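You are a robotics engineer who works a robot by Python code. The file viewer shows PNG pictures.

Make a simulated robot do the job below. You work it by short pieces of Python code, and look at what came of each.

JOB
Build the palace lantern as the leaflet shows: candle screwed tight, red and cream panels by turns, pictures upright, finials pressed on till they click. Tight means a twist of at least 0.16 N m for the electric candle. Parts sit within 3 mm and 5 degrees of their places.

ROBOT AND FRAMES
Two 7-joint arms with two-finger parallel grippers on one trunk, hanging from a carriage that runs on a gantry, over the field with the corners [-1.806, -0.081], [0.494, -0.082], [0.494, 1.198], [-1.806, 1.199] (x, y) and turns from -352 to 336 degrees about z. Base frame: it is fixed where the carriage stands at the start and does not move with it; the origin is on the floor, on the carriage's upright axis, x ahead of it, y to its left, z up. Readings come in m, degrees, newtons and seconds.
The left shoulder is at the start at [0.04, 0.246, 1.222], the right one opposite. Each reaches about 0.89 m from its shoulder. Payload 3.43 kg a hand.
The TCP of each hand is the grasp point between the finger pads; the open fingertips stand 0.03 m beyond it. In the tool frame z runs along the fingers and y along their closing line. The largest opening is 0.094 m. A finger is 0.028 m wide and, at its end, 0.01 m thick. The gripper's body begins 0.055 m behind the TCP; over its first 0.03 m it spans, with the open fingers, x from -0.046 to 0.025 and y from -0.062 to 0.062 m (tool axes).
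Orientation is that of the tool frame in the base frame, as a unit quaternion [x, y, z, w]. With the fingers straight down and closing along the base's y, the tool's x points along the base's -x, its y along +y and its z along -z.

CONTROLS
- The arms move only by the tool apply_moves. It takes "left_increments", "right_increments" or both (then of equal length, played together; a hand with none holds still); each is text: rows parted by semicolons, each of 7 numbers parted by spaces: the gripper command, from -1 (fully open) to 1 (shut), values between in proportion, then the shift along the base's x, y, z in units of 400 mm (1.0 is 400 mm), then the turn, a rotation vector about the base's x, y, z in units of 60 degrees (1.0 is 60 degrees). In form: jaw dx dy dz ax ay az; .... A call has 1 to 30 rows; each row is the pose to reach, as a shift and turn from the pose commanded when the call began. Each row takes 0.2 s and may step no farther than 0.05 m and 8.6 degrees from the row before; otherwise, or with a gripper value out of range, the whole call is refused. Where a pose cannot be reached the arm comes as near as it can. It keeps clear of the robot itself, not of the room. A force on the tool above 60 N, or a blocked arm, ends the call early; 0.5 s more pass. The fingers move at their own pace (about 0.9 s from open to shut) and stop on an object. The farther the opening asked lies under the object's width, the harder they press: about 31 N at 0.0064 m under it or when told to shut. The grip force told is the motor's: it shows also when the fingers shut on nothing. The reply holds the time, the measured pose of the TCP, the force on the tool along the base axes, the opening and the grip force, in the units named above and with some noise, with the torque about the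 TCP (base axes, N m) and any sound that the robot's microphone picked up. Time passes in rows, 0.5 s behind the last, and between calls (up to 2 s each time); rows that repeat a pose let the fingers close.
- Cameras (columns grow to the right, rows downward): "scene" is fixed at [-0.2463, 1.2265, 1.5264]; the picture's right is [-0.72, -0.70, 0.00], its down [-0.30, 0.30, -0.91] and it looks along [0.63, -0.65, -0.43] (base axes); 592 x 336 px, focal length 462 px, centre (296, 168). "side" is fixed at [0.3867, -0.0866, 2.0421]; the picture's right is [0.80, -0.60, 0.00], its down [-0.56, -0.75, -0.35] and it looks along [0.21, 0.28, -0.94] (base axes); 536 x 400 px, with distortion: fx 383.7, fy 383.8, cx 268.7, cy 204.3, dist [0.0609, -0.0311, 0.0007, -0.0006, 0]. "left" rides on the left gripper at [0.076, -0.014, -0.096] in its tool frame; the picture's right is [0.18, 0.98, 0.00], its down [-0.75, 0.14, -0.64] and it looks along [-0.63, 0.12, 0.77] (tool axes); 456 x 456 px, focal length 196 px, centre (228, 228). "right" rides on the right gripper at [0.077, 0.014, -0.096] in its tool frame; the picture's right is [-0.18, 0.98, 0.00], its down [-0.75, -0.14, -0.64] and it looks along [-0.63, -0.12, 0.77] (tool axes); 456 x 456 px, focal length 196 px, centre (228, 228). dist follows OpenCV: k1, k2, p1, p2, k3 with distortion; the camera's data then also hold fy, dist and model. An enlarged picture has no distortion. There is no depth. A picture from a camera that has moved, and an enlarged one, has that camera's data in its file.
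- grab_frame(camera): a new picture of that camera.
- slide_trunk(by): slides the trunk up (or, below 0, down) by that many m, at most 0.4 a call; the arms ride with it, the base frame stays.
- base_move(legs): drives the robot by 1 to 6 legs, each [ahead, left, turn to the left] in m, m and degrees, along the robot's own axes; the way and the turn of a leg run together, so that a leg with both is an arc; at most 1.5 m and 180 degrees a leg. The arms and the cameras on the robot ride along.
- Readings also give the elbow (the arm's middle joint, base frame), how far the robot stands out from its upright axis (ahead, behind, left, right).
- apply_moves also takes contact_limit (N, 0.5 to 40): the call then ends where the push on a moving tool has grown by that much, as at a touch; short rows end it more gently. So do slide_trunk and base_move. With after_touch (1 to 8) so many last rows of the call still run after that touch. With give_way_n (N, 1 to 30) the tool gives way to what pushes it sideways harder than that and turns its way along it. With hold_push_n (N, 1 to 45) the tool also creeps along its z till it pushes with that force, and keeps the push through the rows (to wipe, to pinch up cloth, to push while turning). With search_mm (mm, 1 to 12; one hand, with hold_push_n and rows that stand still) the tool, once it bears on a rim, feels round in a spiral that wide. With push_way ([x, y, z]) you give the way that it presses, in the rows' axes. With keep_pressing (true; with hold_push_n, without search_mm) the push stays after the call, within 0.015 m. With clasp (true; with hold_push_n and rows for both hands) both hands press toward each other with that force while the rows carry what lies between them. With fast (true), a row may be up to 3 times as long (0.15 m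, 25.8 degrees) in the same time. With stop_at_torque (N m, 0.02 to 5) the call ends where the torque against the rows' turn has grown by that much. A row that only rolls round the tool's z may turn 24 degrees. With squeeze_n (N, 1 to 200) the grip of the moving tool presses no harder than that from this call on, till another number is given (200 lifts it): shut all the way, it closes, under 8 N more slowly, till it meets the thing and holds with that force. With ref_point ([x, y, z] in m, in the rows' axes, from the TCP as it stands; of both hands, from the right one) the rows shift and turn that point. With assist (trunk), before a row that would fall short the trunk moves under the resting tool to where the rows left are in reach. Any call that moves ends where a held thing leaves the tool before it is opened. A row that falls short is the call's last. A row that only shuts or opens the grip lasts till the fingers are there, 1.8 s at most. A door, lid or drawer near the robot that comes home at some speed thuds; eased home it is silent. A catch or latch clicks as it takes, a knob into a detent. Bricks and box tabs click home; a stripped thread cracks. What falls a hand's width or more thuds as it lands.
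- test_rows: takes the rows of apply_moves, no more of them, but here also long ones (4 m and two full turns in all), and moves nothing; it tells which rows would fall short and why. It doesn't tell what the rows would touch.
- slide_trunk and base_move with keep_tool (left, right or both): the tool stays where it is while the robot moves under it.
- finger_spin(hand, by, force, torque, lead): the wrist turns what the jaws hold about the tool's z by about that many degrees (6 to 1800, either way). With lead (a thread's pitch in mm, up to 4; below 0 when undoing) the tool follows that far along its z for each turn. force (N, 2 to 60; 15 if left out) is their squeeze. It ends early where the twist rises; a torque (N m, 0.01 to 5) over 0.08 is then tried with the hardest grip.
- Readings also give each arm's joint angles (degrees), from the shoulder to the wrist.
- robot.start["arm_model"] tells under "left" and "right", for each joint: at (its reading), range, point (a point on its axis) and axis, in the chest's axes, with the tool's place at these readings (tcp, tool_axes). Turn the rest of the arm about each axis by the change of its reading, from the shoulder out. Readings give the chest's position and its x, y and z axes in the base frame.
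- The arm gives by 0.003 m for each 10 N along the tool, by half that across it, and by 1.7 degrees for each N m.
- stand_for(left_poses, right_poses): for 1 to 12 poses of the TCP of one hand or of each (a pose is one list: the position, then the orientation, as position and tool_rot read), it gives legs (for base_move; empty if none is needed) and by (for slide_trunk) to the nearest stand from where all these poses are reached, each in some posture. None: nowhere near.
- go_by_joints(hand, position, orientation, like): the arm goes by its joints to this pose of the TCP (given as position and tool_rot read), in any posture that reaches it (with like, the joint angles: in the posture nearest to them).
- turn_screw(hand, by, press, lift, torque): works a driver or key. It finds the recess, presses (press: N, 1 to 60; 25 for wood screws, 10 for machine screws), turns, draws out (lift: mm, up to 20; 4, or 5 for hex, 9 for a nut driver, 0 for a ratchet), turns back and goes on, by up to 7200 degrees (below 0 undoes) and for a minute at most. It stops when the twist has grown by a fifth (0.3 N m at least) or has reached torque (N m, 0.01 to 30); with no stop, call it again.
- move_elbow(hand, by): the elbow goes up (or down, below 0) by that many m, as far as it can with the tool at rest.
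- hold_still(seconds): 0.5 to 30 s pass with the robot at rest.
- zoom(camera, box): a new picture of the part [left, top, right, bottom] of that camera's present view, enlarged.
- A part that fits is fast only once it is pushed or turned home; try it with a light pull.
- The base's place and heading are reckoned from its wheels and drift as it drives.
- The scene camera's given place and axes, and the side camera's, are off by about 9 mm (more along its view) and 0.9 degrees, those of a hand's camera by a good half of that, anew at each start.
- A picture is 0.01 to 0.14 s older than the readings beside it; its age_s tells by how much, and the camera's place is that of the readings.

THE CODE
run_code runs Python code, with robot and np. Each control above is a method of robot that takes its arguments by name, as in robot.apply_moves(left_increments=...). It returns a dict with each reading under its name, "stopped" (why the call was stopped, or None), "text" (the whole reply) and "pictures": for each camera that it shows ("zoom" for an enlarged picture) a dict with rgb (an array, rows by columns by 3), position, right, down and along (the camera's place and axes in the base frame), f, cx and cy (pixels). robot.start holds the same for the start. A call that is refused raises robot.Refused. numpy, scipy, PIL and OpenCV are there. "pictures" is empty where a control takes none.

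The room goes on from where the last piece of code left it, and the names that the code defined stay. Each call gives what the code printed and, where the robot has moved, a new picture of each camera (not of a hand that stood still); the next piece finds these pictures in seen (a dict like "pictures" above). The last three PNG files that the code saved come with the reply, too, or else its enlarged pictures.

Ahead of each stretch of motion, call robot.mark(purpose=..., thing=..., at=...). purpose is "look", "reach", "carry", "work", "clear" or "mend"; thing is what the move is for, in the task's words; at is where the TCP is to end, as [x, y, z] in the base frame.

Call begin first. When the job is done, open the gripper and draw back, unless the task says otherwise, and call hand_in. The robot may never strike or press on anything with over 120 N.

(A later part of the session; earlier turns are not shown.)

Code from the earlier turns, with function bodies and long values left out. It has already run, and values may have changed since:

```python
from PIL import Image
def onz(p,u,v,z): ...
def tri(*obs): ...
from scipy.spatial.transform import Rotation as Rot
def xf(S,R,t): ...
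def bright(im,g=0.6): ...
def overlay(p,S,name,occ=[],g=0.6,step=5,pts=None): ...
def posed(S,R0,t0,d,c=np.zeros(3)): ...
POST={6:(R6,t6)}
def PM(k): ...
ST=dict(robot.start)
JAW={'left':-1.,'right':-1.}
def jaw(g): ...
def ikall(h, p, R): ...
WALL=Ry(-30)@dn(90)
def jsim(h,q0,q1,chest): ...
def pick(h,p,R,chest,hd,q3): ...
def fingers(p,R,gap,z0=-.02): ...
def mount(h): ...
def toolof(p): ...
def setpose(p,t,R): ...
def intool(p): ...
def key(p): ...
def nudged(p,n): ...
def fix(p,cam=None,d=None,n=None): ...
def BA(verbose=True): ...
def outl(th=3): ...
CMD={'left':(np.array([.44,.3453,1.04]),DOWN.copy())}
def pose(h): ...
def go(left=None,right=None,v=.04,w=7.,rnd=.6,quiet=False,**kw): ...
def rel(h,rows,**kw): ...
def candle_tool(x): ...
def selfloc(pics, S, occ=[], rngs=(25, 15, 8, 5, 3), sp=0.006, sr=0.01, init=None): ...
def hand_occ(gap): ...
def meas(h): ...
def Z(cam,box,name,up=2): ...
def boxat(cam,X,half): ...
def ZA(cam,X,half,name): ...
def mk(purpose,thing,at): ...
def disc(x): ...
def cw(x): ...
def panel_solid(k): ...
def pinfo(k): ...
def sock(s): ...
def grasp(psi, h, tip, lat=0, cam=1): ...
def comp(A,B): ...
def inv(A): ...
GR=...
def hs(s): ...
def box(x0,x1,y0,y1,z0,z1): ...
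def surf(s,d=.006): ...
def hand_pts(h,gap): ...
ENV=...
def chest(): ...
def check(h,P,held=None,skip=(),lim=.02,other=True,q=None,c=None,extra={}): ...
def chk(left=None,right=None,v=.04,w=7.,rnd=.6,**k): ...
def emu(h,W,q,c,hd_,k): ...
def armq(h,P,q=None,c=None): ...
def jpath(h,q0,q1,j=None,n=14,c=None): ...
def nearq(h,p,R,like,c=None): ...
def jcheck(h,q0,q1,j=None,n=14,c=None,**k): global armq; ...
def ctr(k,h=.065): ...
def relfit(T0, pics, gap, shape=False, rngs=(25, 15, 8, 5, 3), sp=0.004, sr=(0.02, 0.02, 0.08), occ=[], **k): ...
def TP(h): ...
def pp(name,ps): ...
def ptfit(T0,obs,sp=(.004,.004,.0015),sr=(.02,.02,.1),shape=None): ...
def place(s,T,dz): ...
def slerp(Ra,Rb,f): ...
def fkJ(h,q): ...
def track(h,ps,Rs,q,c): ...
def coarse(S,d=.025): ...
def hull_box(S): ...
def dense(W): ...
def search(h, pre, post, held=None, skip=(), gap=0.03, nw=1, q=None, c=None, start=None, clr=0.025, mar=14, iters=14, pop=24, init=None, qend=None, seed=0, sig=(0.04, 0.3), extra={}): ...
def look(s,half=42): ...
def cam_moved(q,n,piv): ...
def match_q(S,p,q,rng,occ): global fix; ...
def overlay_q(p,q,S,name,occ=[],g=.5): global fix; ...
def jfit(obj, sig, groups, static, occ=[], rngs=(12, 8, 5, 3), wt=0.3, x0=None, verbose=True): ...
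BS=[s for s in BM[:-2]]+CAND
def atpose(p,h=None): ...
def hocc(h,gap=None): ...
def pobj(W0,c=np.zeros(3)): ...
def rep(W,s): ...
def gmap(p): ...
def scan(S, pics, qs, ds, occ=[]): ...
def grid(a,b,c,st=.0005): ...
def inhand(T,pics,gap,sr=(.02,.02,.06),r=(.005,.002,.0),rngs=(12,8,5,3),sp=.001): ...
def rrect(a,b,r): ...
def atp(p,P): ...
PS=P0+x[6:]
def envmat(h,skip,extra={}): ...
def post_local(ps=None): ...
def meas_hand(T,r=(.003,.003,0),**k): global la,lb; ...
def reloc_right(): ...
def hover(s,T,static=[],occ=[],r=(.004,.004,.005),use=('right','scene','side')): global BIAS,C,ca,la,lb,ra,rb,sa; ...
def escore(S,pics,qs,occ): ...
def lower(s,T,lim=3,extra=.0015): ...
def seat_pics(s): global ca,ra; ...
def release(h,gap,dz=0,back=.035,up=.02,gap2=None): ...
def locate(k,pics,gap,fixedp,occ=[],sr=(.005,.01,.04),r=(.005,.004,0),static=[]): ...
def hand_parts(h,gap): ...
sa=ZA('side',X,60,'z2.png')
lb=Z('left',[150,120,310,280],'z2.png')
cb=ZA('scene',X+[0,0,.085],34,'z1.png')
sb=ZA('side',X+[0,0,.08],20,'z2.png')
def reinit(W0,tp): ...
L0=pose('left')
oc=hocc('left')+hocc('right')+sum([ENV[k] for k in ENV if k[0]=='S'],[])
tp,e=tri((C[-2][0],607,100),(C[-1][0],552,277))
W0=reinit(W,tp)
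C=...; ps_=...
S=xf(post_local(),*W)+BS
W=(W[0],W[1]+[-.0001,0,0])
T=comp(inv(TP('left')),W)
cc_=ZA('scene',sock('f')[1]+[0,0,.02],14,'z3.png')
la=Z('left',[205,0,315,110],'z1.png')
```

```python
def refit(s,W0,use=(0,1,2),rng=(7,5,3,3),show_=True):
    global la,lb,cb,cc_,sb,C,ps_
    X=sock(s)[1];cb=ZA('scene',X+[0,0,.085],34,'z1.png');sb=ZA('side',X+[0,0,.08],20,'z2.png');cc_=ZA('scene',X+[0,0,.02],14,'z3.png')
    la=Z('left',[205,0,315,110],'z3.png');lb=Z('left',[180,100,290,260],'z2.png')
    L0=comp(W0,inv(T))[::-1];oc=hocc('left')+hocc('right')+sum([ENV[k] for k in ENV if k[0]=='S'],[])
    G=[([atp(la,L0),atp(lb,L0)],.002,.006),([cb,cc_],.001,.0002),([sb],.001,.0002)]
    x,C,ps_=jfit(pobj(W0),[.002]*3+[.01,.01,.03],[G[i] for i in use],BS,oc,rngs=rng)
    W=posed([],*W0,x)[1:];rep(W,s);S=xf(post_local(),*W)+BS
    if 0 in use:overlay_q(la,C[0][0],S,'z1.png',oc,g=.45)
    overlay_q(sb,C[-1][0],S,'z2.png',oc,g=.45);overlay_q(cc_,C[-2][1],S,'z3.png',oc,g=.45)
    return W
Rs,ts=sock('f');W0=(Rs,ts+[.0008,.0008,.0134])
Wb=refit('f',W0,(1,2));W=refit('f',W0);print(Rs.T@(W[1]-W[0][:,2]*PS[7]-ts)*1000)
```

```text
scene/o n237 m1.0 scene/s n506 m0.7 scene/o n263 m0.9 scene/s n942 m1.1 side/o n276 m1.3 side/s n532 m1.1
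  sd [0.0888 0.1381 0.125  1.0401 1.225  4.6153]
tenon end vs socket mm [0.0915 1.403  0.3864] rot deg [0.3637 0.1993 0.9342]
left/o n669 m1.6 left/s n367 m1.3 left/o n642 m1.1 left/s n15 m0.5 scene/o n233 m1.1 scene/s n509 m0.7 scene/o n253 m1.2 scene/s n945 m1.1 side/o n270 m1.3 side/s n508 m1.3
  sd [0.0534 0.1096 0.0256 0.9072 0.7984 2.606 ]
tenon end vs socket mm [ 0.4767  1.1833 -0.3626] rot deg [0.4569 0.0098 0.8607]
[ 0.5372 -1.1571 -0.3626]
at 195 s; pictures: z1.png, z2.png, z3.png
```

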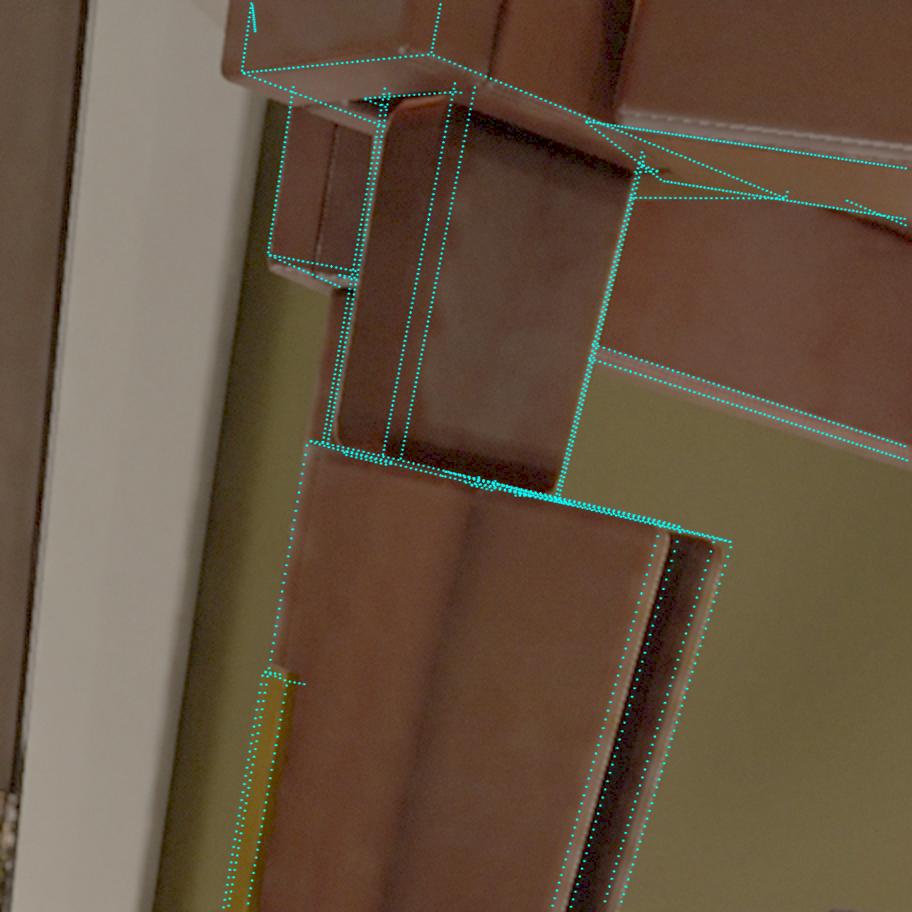

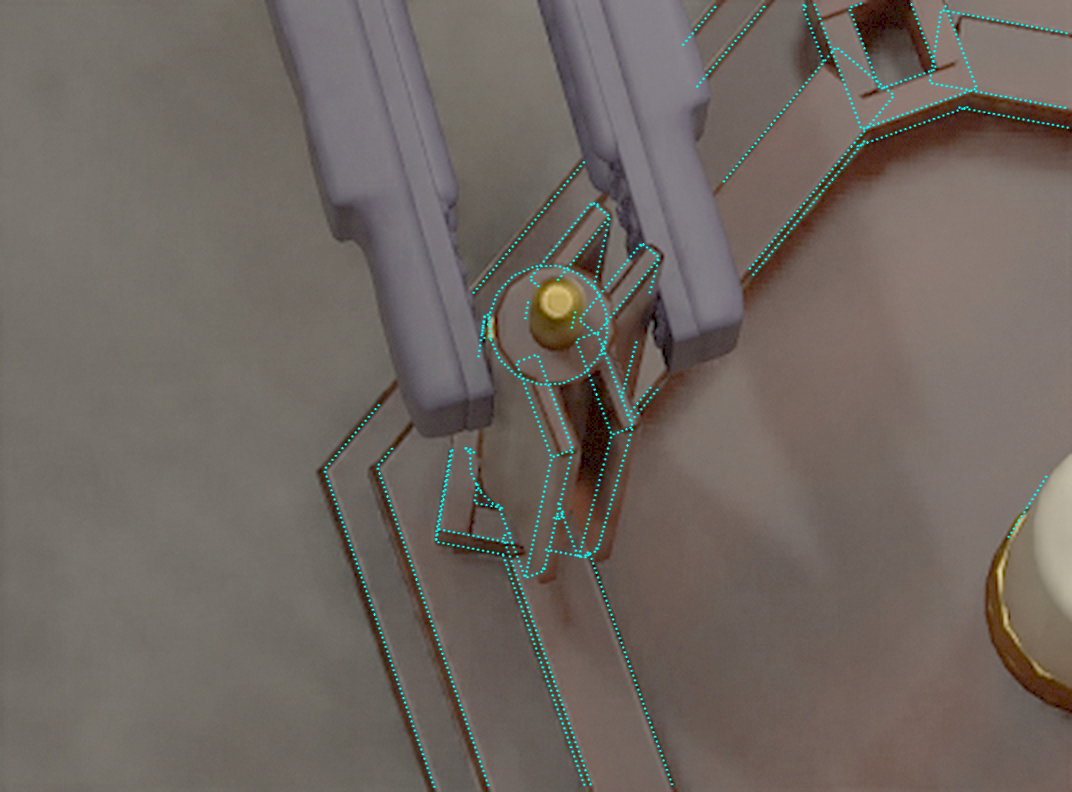

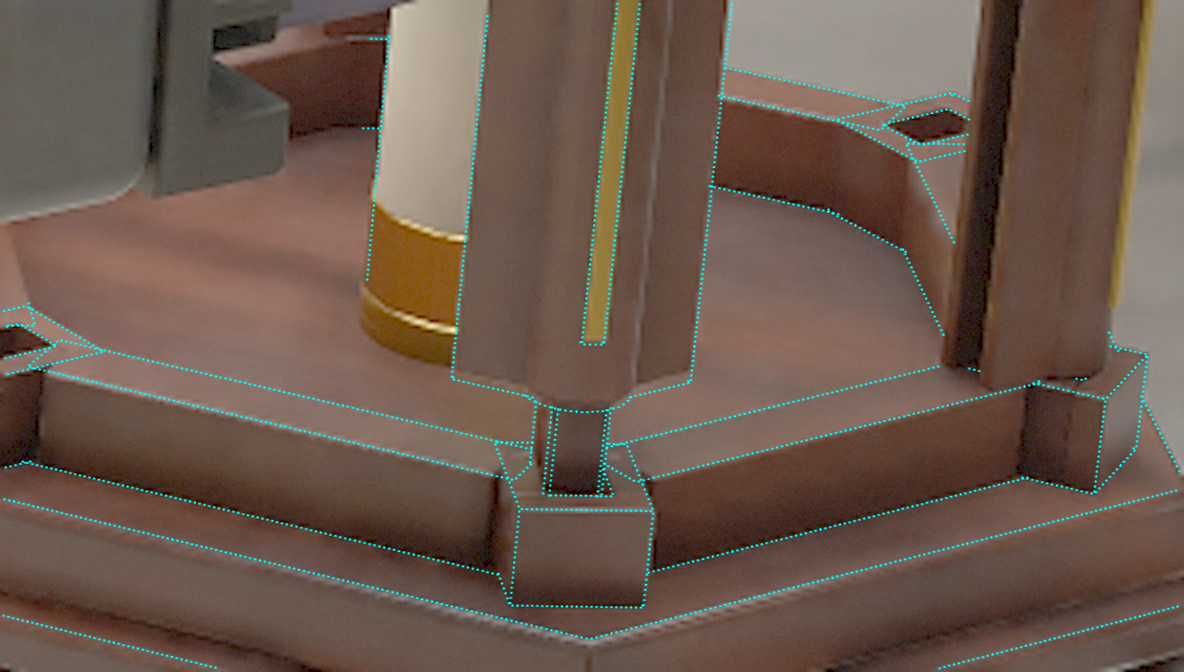

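```python
W0=(Rs,ts+[.002,-.0003,.0136])
Wb=refit('f',W0,(1,2));W=refit('f',Wb);print(Rs.T@(W[1]-W[0][:,2]*PS[7]-ts)*1000)
```

```text
scene/o n271 m0.9 scene/s n509 m0.7 scene/o n321 m1.3 scene/s n946 m1.2 side/o n306 m0.9 side/s n542 m1.2
  sd [0.0749 0.1057 0.1325 0.887  0.9176 3.55  ]
tenon end vs socket mm [ 1.248  -0.3743  0.1619] rot deg [-0.0538 -0.055   1.7022]
left/o n623 m1.6 left/s n387 m1.4 left/o n627 m1.2 scene/o n272 m0.8 scene/s n513 m0.7 scene/o n324 m1.1 scene/s n946 m1.1 side/o n317 m0.9 side/s n529 m1.0
  sd [0.0419 0.0832 0.0239 0.7898 0.6296 2.3885]
tenon end vs socket mm [ 1.2376 -0.6298  0.2128] rot deg [-0.3341 -0.0629  1.8008]
[-1.3059 -0.4721  0.2128]
at 195 s; pictures: z1.png, z2.png, z3.png
```

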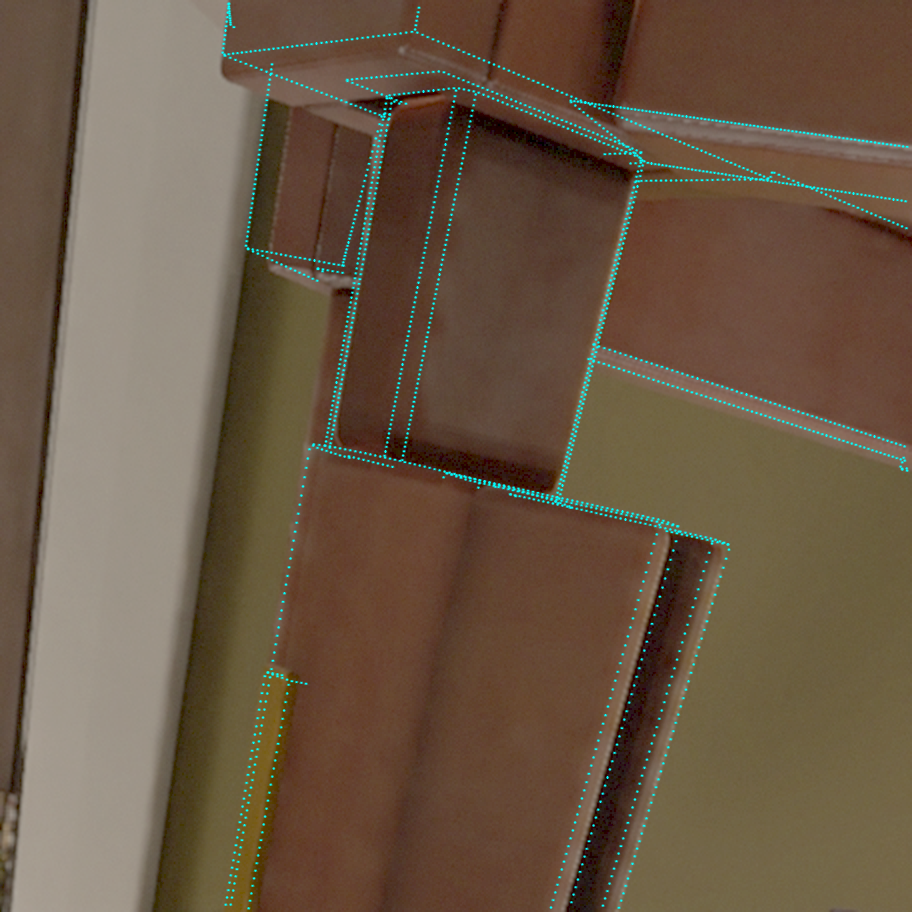

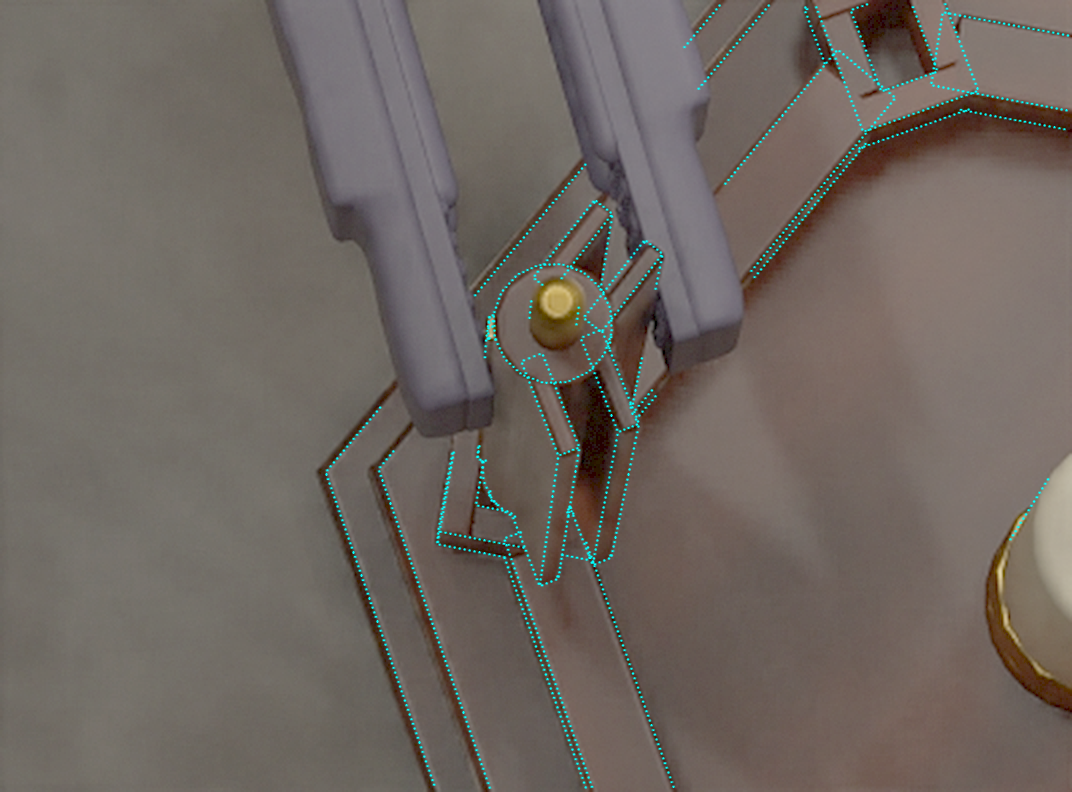

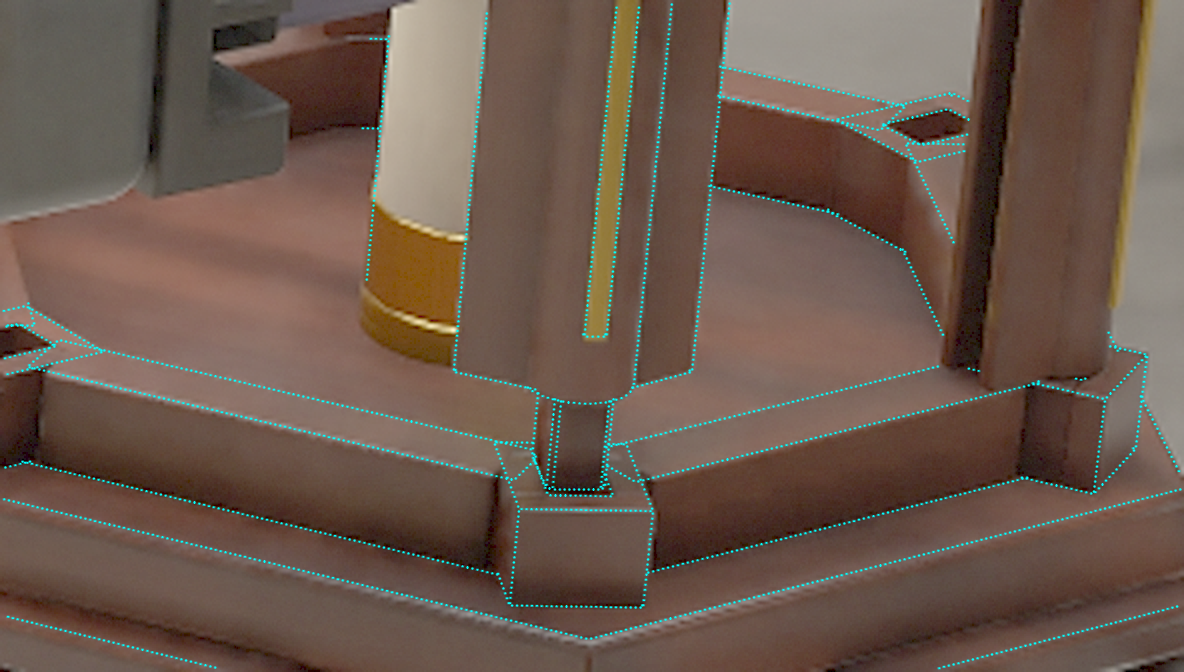

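```python
W=(Wb[0],Wb[1]+[.0001,.0001,0]);CMD['left']=meas('left');BIAS=np.zeros(3);T=comp(inv(TP('left')),W)
def lower(s,T,lim=3,extra=.0015,up=.0012):
    p,R=place(s,T,0);p0,R0=pose('left');w=Rot.from_matrix(R@R0.T).as_rotvec(degrees=True);d=p-p0;print('corr',d*1000,w)
    zs=[PS[7]+up]*3+list(np.linspace(PS[7]-.001,-extra,5))
    r=rel('left',[(None,[d[0],d[1],d[2]+z],w) for z in zs],contact_limit=lim);e=meas('left')[0]+BIAS-p;print('above seat (reading) mm',e*1000)
    if r['stopped']:CMD['left']=(p+[0,0,e[2] if e[2]>.002 else 0],R)
    return r
r=lower('f',T)
cc_=ZA('scene',sock('f')[1]+[0,0,.02],14,'z3.png');overlay_q(cc_,C[-2][1],xf(post_local(),*sock('f')),'z3.png',BS,g=.45)
```

```text
corr [ -0.5116  -0.1889 -13.7621] [ 0.0538  0.055  -1.7022]
STOPPED stopped in row 8 (left hand): the force on the tool changed by as much as was asked; the commanded pose now lies on the row's line, as far along as the tool got
left [0.5115 0.0459 0.9862] F [1.4, 0.8, 2.1] T [0.05, -0.08, 0.0] gap 0.0229 g 31.6 q [-11.1, 26.3, -27.6, 85.2, -61.7, 30.1, -14.5] el [0.4563, 0.4622, 1.1718]
  | left joints allow a turn about the tool's z of: [220.0, -190.0]
  | stopped in row 8 (left hand): the force on the tool changed by as much as was asked; the commanded pose now lies on the row's line, as far along as the tool got
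above seat (reading) mm [-0.6884 -1.3111  0.9621]
at 197 s; pictures: scene, left, side, z3.png
```

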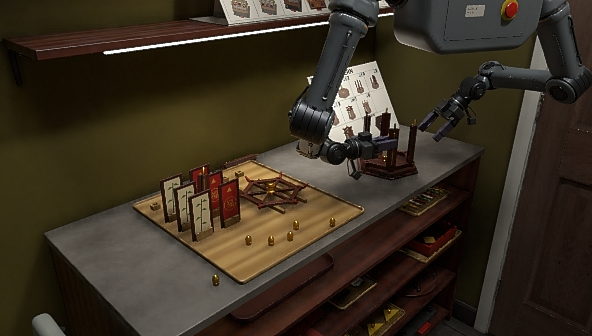

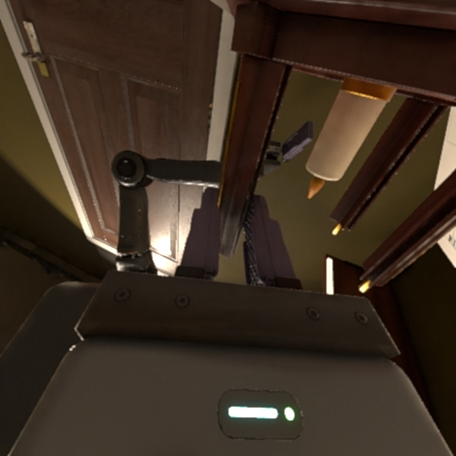

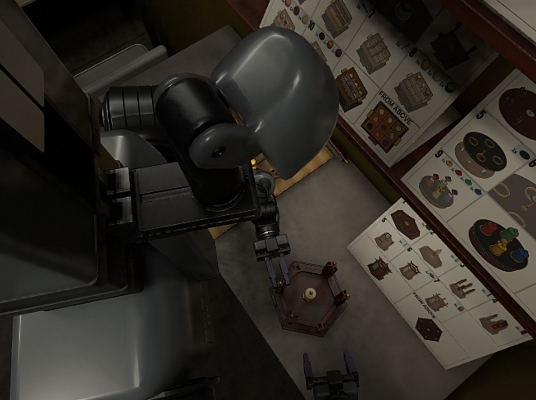

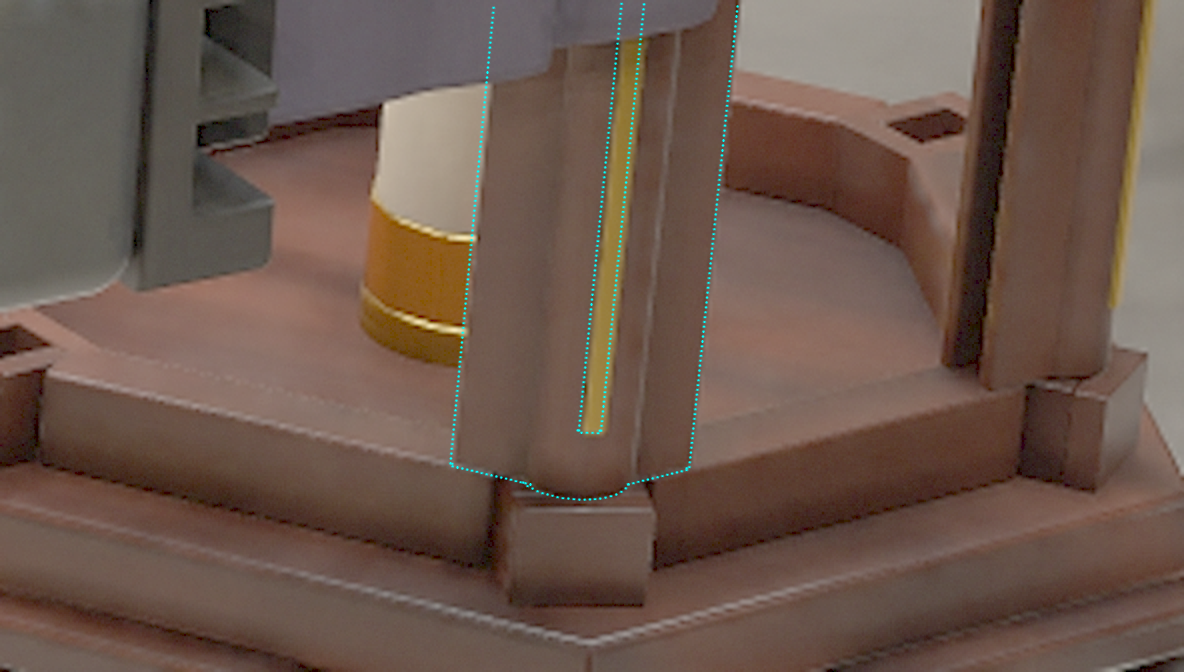

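```python
ENV['Sf']=xf(post_local(),*sock('f'))
X=np.array([.935,.30,.872])
ca=ZA('scene',X,24,'z1.png');sa=ZA('side',[.935,.26,.872],28,'z2.png')
oc=ENV['tray']+ENV['rim']
x,C,ps_=jfit(pobj(POST[5],np.array([0,0,.1])),[.002,.002,.001,.005,.01,.03],[([ca],.0005,.0001),([sa],.0005,.0001)],[],oc,rngs=(12,8,5,3))
W=posed([],*POST[5],x,np.array([0,0,.1]))[1:];print(x*1000,W[0].round(3),W[1],W[1]+W[0][:,2]*.149)
overlay_q(ca,C[0][0],xf(post_local(),*W),'z1.png',oc,g=.45);overlay_q(sa,C[1][0],xf(post_local(),*W),'z2.png',oc,g=.45)
print(WALL,ENV['wall'][0]['B'])
```

```text
scene/o n380 m0.8 side/o n375 m0.6
  sd [0.5309 0.4265 0.5276 2.2315 2.0199 6.7509]
[ -0.1882  -0.5103  -0.5193  -2.2974 -10.2787 -15.4941] [[ 0.009 -0.999 -0.048]
 [ 0.001  0.048 -0.999]
 [ 1.     0.009  0.002]] [0.9389 0.3738 0.8718] [0.9318 0.2249 0.8721]
[[-0.    -0.866  0.5  ]
 [-1.     0.     0.   ]
 [-0.    -0.5   -0.866]] [[ 0.952 -1.     0.   ]
 [ 1.2   -1.     0.   ]
 [ 1.2    2.     0.   ]
 [ 0.952  2.     0.   ]]
at 197 s; pictures: z1.png, z2.png
```

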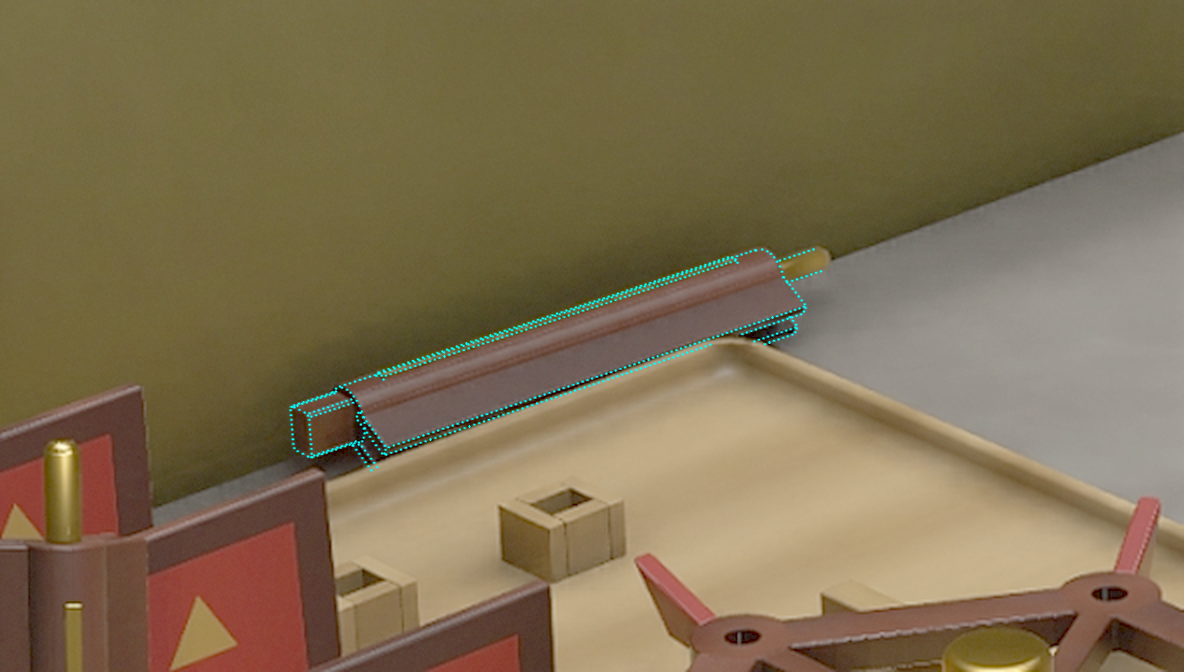

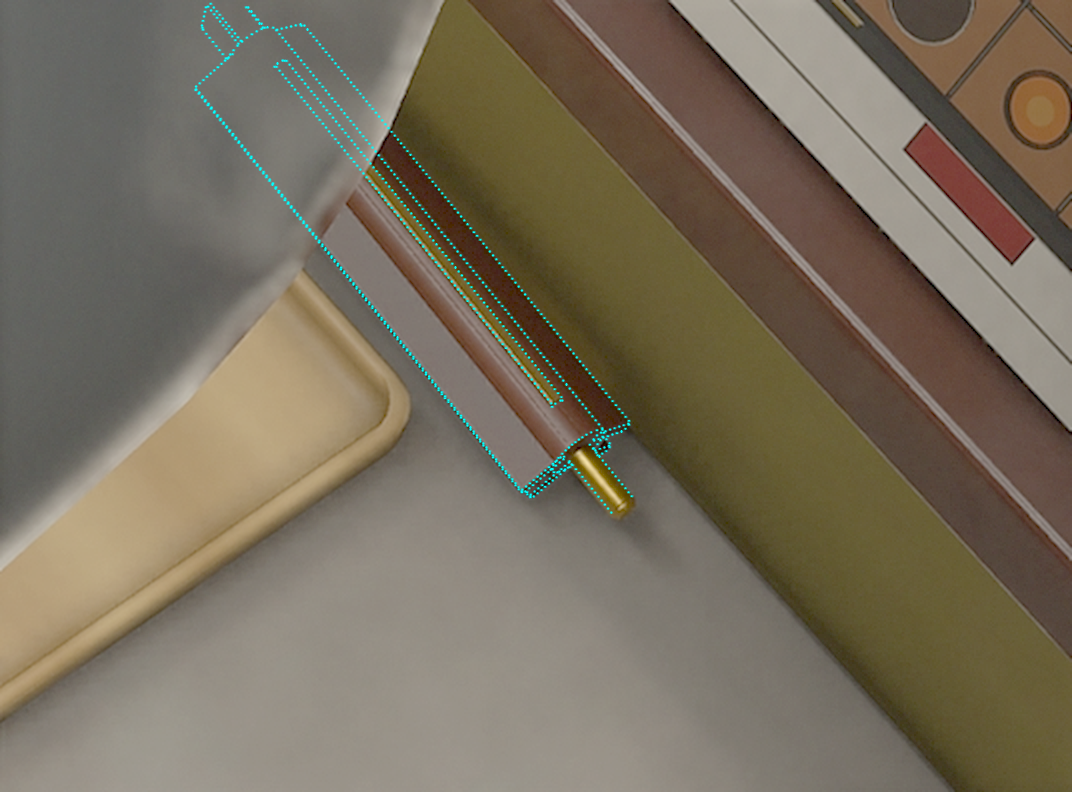

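```python
print([onz(C[1][0],*a,.86).round(4) for a in((690,492),(950,787))],[onz(C[0][0],*a,.86).round(4) for a in((860,246),(1180,133),(200,497))])
POST[5]=W;ENV['P5']=PM(5)
GR[5]=grasp(31,.1472,-.0035,0,-1)
Rpk,ppk=comp(POST[5],GR[5]);print(ppk,Rpk.round(3))
p,R=pose('left');b=-R[:,2]
pre=[(p+b*.035+[0,0,.02],None)]
post=[(ppk-Rpk[:,2]*.06,Rpk),(ppk-Rpk[:,2]*.018,Rpk)]
WL=search('left',pre,post,gap=.03,nw=2,iters=22,pop=30,sig=(.05,.4),clr=.03)
WL=[(a[0],a[1],jaw(g)) for a,g in zip(WL,(.031,.025,.018,.011,.011))]
j0=JAW['left'];JAW['left']=jaw(.031)
A=chk(left=WL+[(ppk,Rpk,jaw(.011))],lim=.03);JAW['left']=j0
```

```text
[array([0.9527, 0.2225, 0.86  ]), array([0.9517, 0.1286, 0.86  ])] [array([0.9527, 0.1938, 0.86  ]), array([0.9511, 0.0766, 0.86  ]), array([0.947 , 0.4131, 0.86  ])]
[0.9184 0.2274 0.8949] [[ 0.048  0.861  0.507]
 [ 0.999 -0.04  -0.026]
 [-0.002  0.507 -0.862]]
cost 23.3 rows 16 len 0.48 clear 27 arm 47 margin 21 err 0.003 [ 10.  37. -31.  81. -17. -51. -15.]
left n 19 ik err 0.0000 min margin 22 q end [ 12.  36. -32.  76. -15. -48. -17.] el [0.58 0.45 1.21]
   clear: fing-table 1.1@18, fing-P5 2.4@18, fing-wall 4.4@18, fing-Sf 4.6@0, body-wall 6.9@18, cam-table 24.0@0, fing-rim 26.9@18, fing-tray 27.1@17
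at 197 s; pictures: none, as the robot has not moved
```

```python
mk('clear','post',WL[0][0])
r=release('left',.031)
mk('reach','post',ppk)
r=go(left=WL[1:])
la=Z('left',[170,0,330,160],'z1.png');lb=Z('left',[180,130,290,240],'z2.png');ca=ZA('scene',[.93,.27,.885],30,'z3.png');sa=ZA('side',[.925,.24,.885],28,'z3.png')
W,L0=locate(5,[la,lb],ST['left_finger_gap'],[ca,sa],occ=ENV['tray']+ENV['rim'],sr=(.002,.003,.02),r=(.004,.004,.004))
overlay(ca,xf(post_local(),*W)+xf(hand_parts('left',ST['left_finger_gap'])['fing'],L0[1],L0[0]),'z3.png',g=.45)
```

```text
left [0.5251 0.0787 1.0061] F [-0.3, -0.7, 0.2] T [-0.02, 0.02, -0.02] gap 0.0308 g 0.0 q [-14.0, 30.8, -23.6, 90.6, -62.9, 31.9, -11.7] el [0.4537, 0.4871, 1.1838]
  | left joints allow a turn about the tool's z of: [220.0, -190.0]
left [0.9091 0.2258 0.9128] F [0.3, -1.3, 0.0] T [0.02, -0.01, 0.03] gap 0.0113 g 0.1 q [10.1, 37.5, -31.5, 81.8, -17.8, -50.8, -14.1] el [0.5767, 0.4627, 1.2099]
  | left joints allow a turn about the tool's z of: [240.0, -170.0]
  left err mm [-1.9 -0.5  2.9] deg [-0.24  0.05 -0.05]
scan [-1.4269  2.9735  1.2775]
left/o n1242 m0.5 left/o n765 m0.6 scene/o n311 m0.9 side/o n118 m1.2
  sd [0.3163 0.3945 0.2471 1.6497 1.7068 3.4371]
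post [ 0.0225 -0.0393  0.0825] [-0.0177 -0.055   1.1721] tool [ 1.3916 -2.9151 -1.3128] [0.0112 0.0392 0.0196] vs reading [ 3.2882 -2.4506 -4.2137]
at 204 s; pictures: scene, left, side, z1.png, z2.png, z3.png
```

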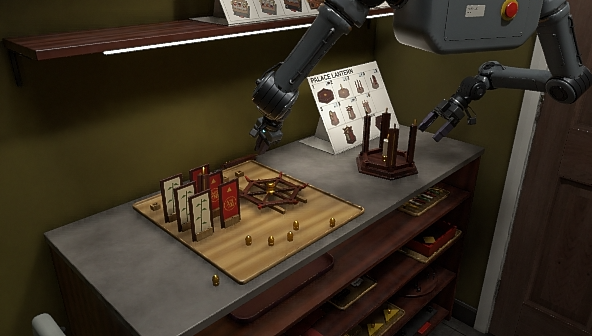

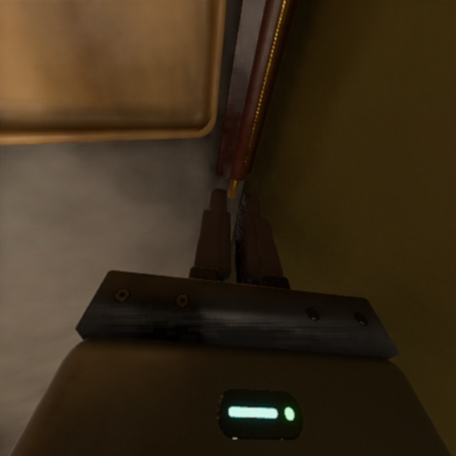

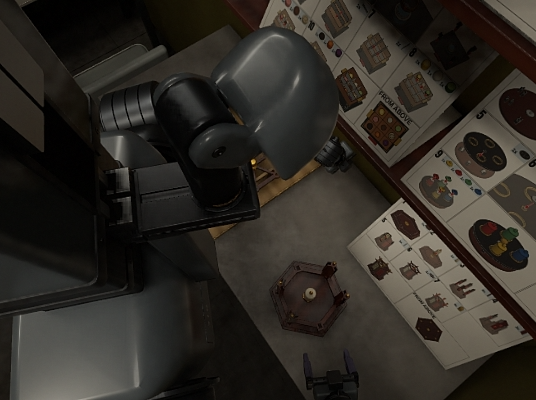

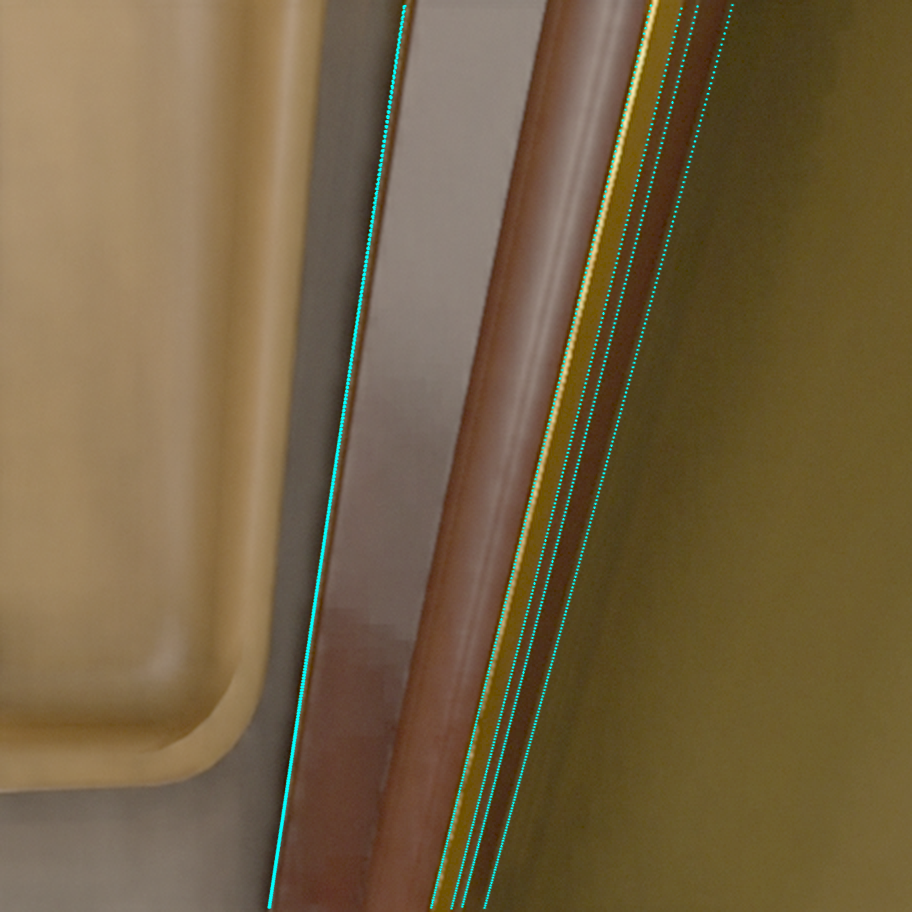

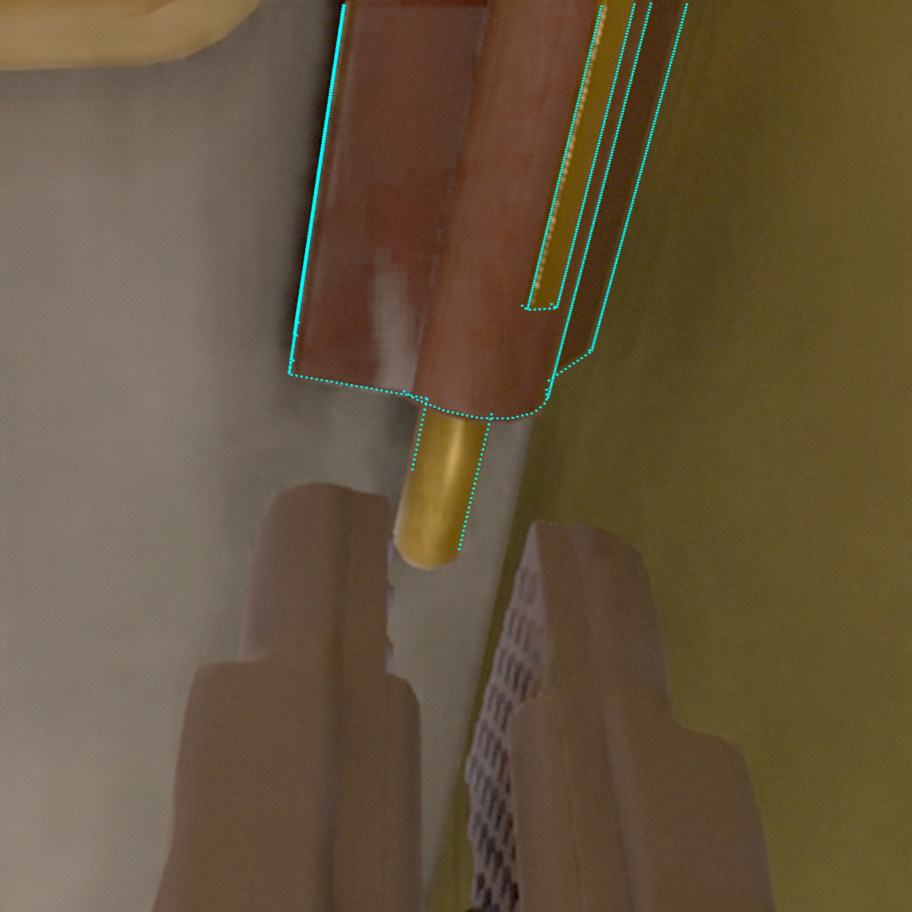

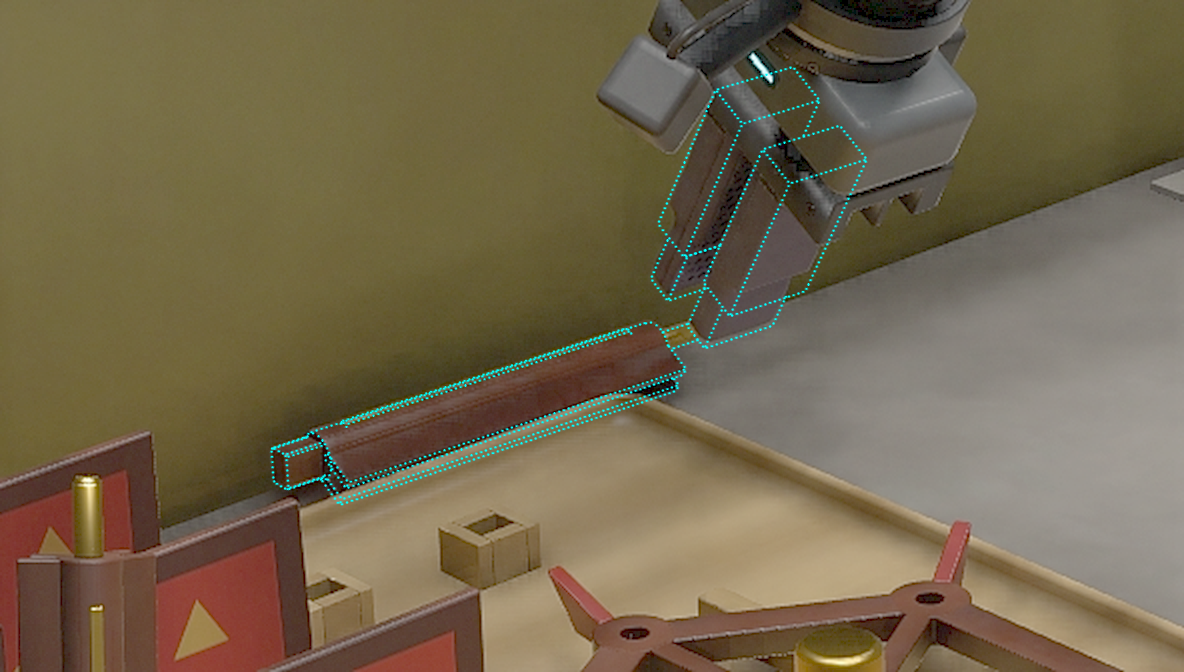

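```python
POST[5]=W;CMD['left']=L0;ENV['P5']=PM(5)
GR[5]=grasp(30,.1468,-.004,0,-1)
Rpk,ppk=comp(POST[5],GR[5]);print(ppk,Rpk.round(3))
WL=[(ppk-Rpk[:,2]*.012,Rpk),(ppk,Rpk)]
chk(left=WL,v=.005,lim=.01)
r=go(left=WL,v=.005,contact_limit=3)
la=Z('left',[170,0,330,160],'z1.png');lb=Z('left',[180,130,290,240],'z2.png');gap=ST['left_finger_gap']
T=inhand(inv(GR[5]),[la,lb],gap,r=(.003,.003,.004),sr=(.004,.004,.02));print('pin in tool',T[1]+T[0][:,2]*.1468)
for p_,n in((lb,'z2.png'),):overlay(intool(p_),xf(post_local(),*T),n,hand_occ(gap),g=.45)
ca=ZA('scene',[.93,.24,.885],14,'z3.png');Image.fromarray(bright(ca['rgb'],.45)).save('z3.png')
```

```text
[0.9186 0.2277 0.8944] [[ 0.048  0.859  0.509]
 [ 0.999 -0.041 -0.025]
 [-0.001  0.51  -0.86 ]]
left n 6 ik err 0.0001 min margin 59 q end [ 12.  36. -33.  76. -15. -48. -16.] el [0.58 0.45 1.21]
   clear: fing-table 0.6@5, fing-P5 2.2@2, fing-wall 4.1@5, body-wall 6.9@5
left [0.9181 0.2267 0.8961] F [0.4, -0.9, -0.1] T [-0.01, -0.01, 0.01] gap 0.0113 g 0.1 q [11.7, 36.4, -32.8, 77.2, -16.3, -48.1, -15.6] el [0.5808, 0.4535, 1.2113]
  | left joints allow a turn about the tool's z of: [240.0, -170.0]
  left err mm [-2.2  0.6  2.2] deg [-0.32  0.3  -0.21]
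left/o n1211 m0.4 left/o n1072 m0.6
  sd [0.0862 0.0143 0.0974 1.4124 1.9475 1.6041]
pin in tool [ 0.0001 -0.0002  0.0258]
at 205 s; pictures: scene, left, side, z1.png, z2.png, z3.png
```

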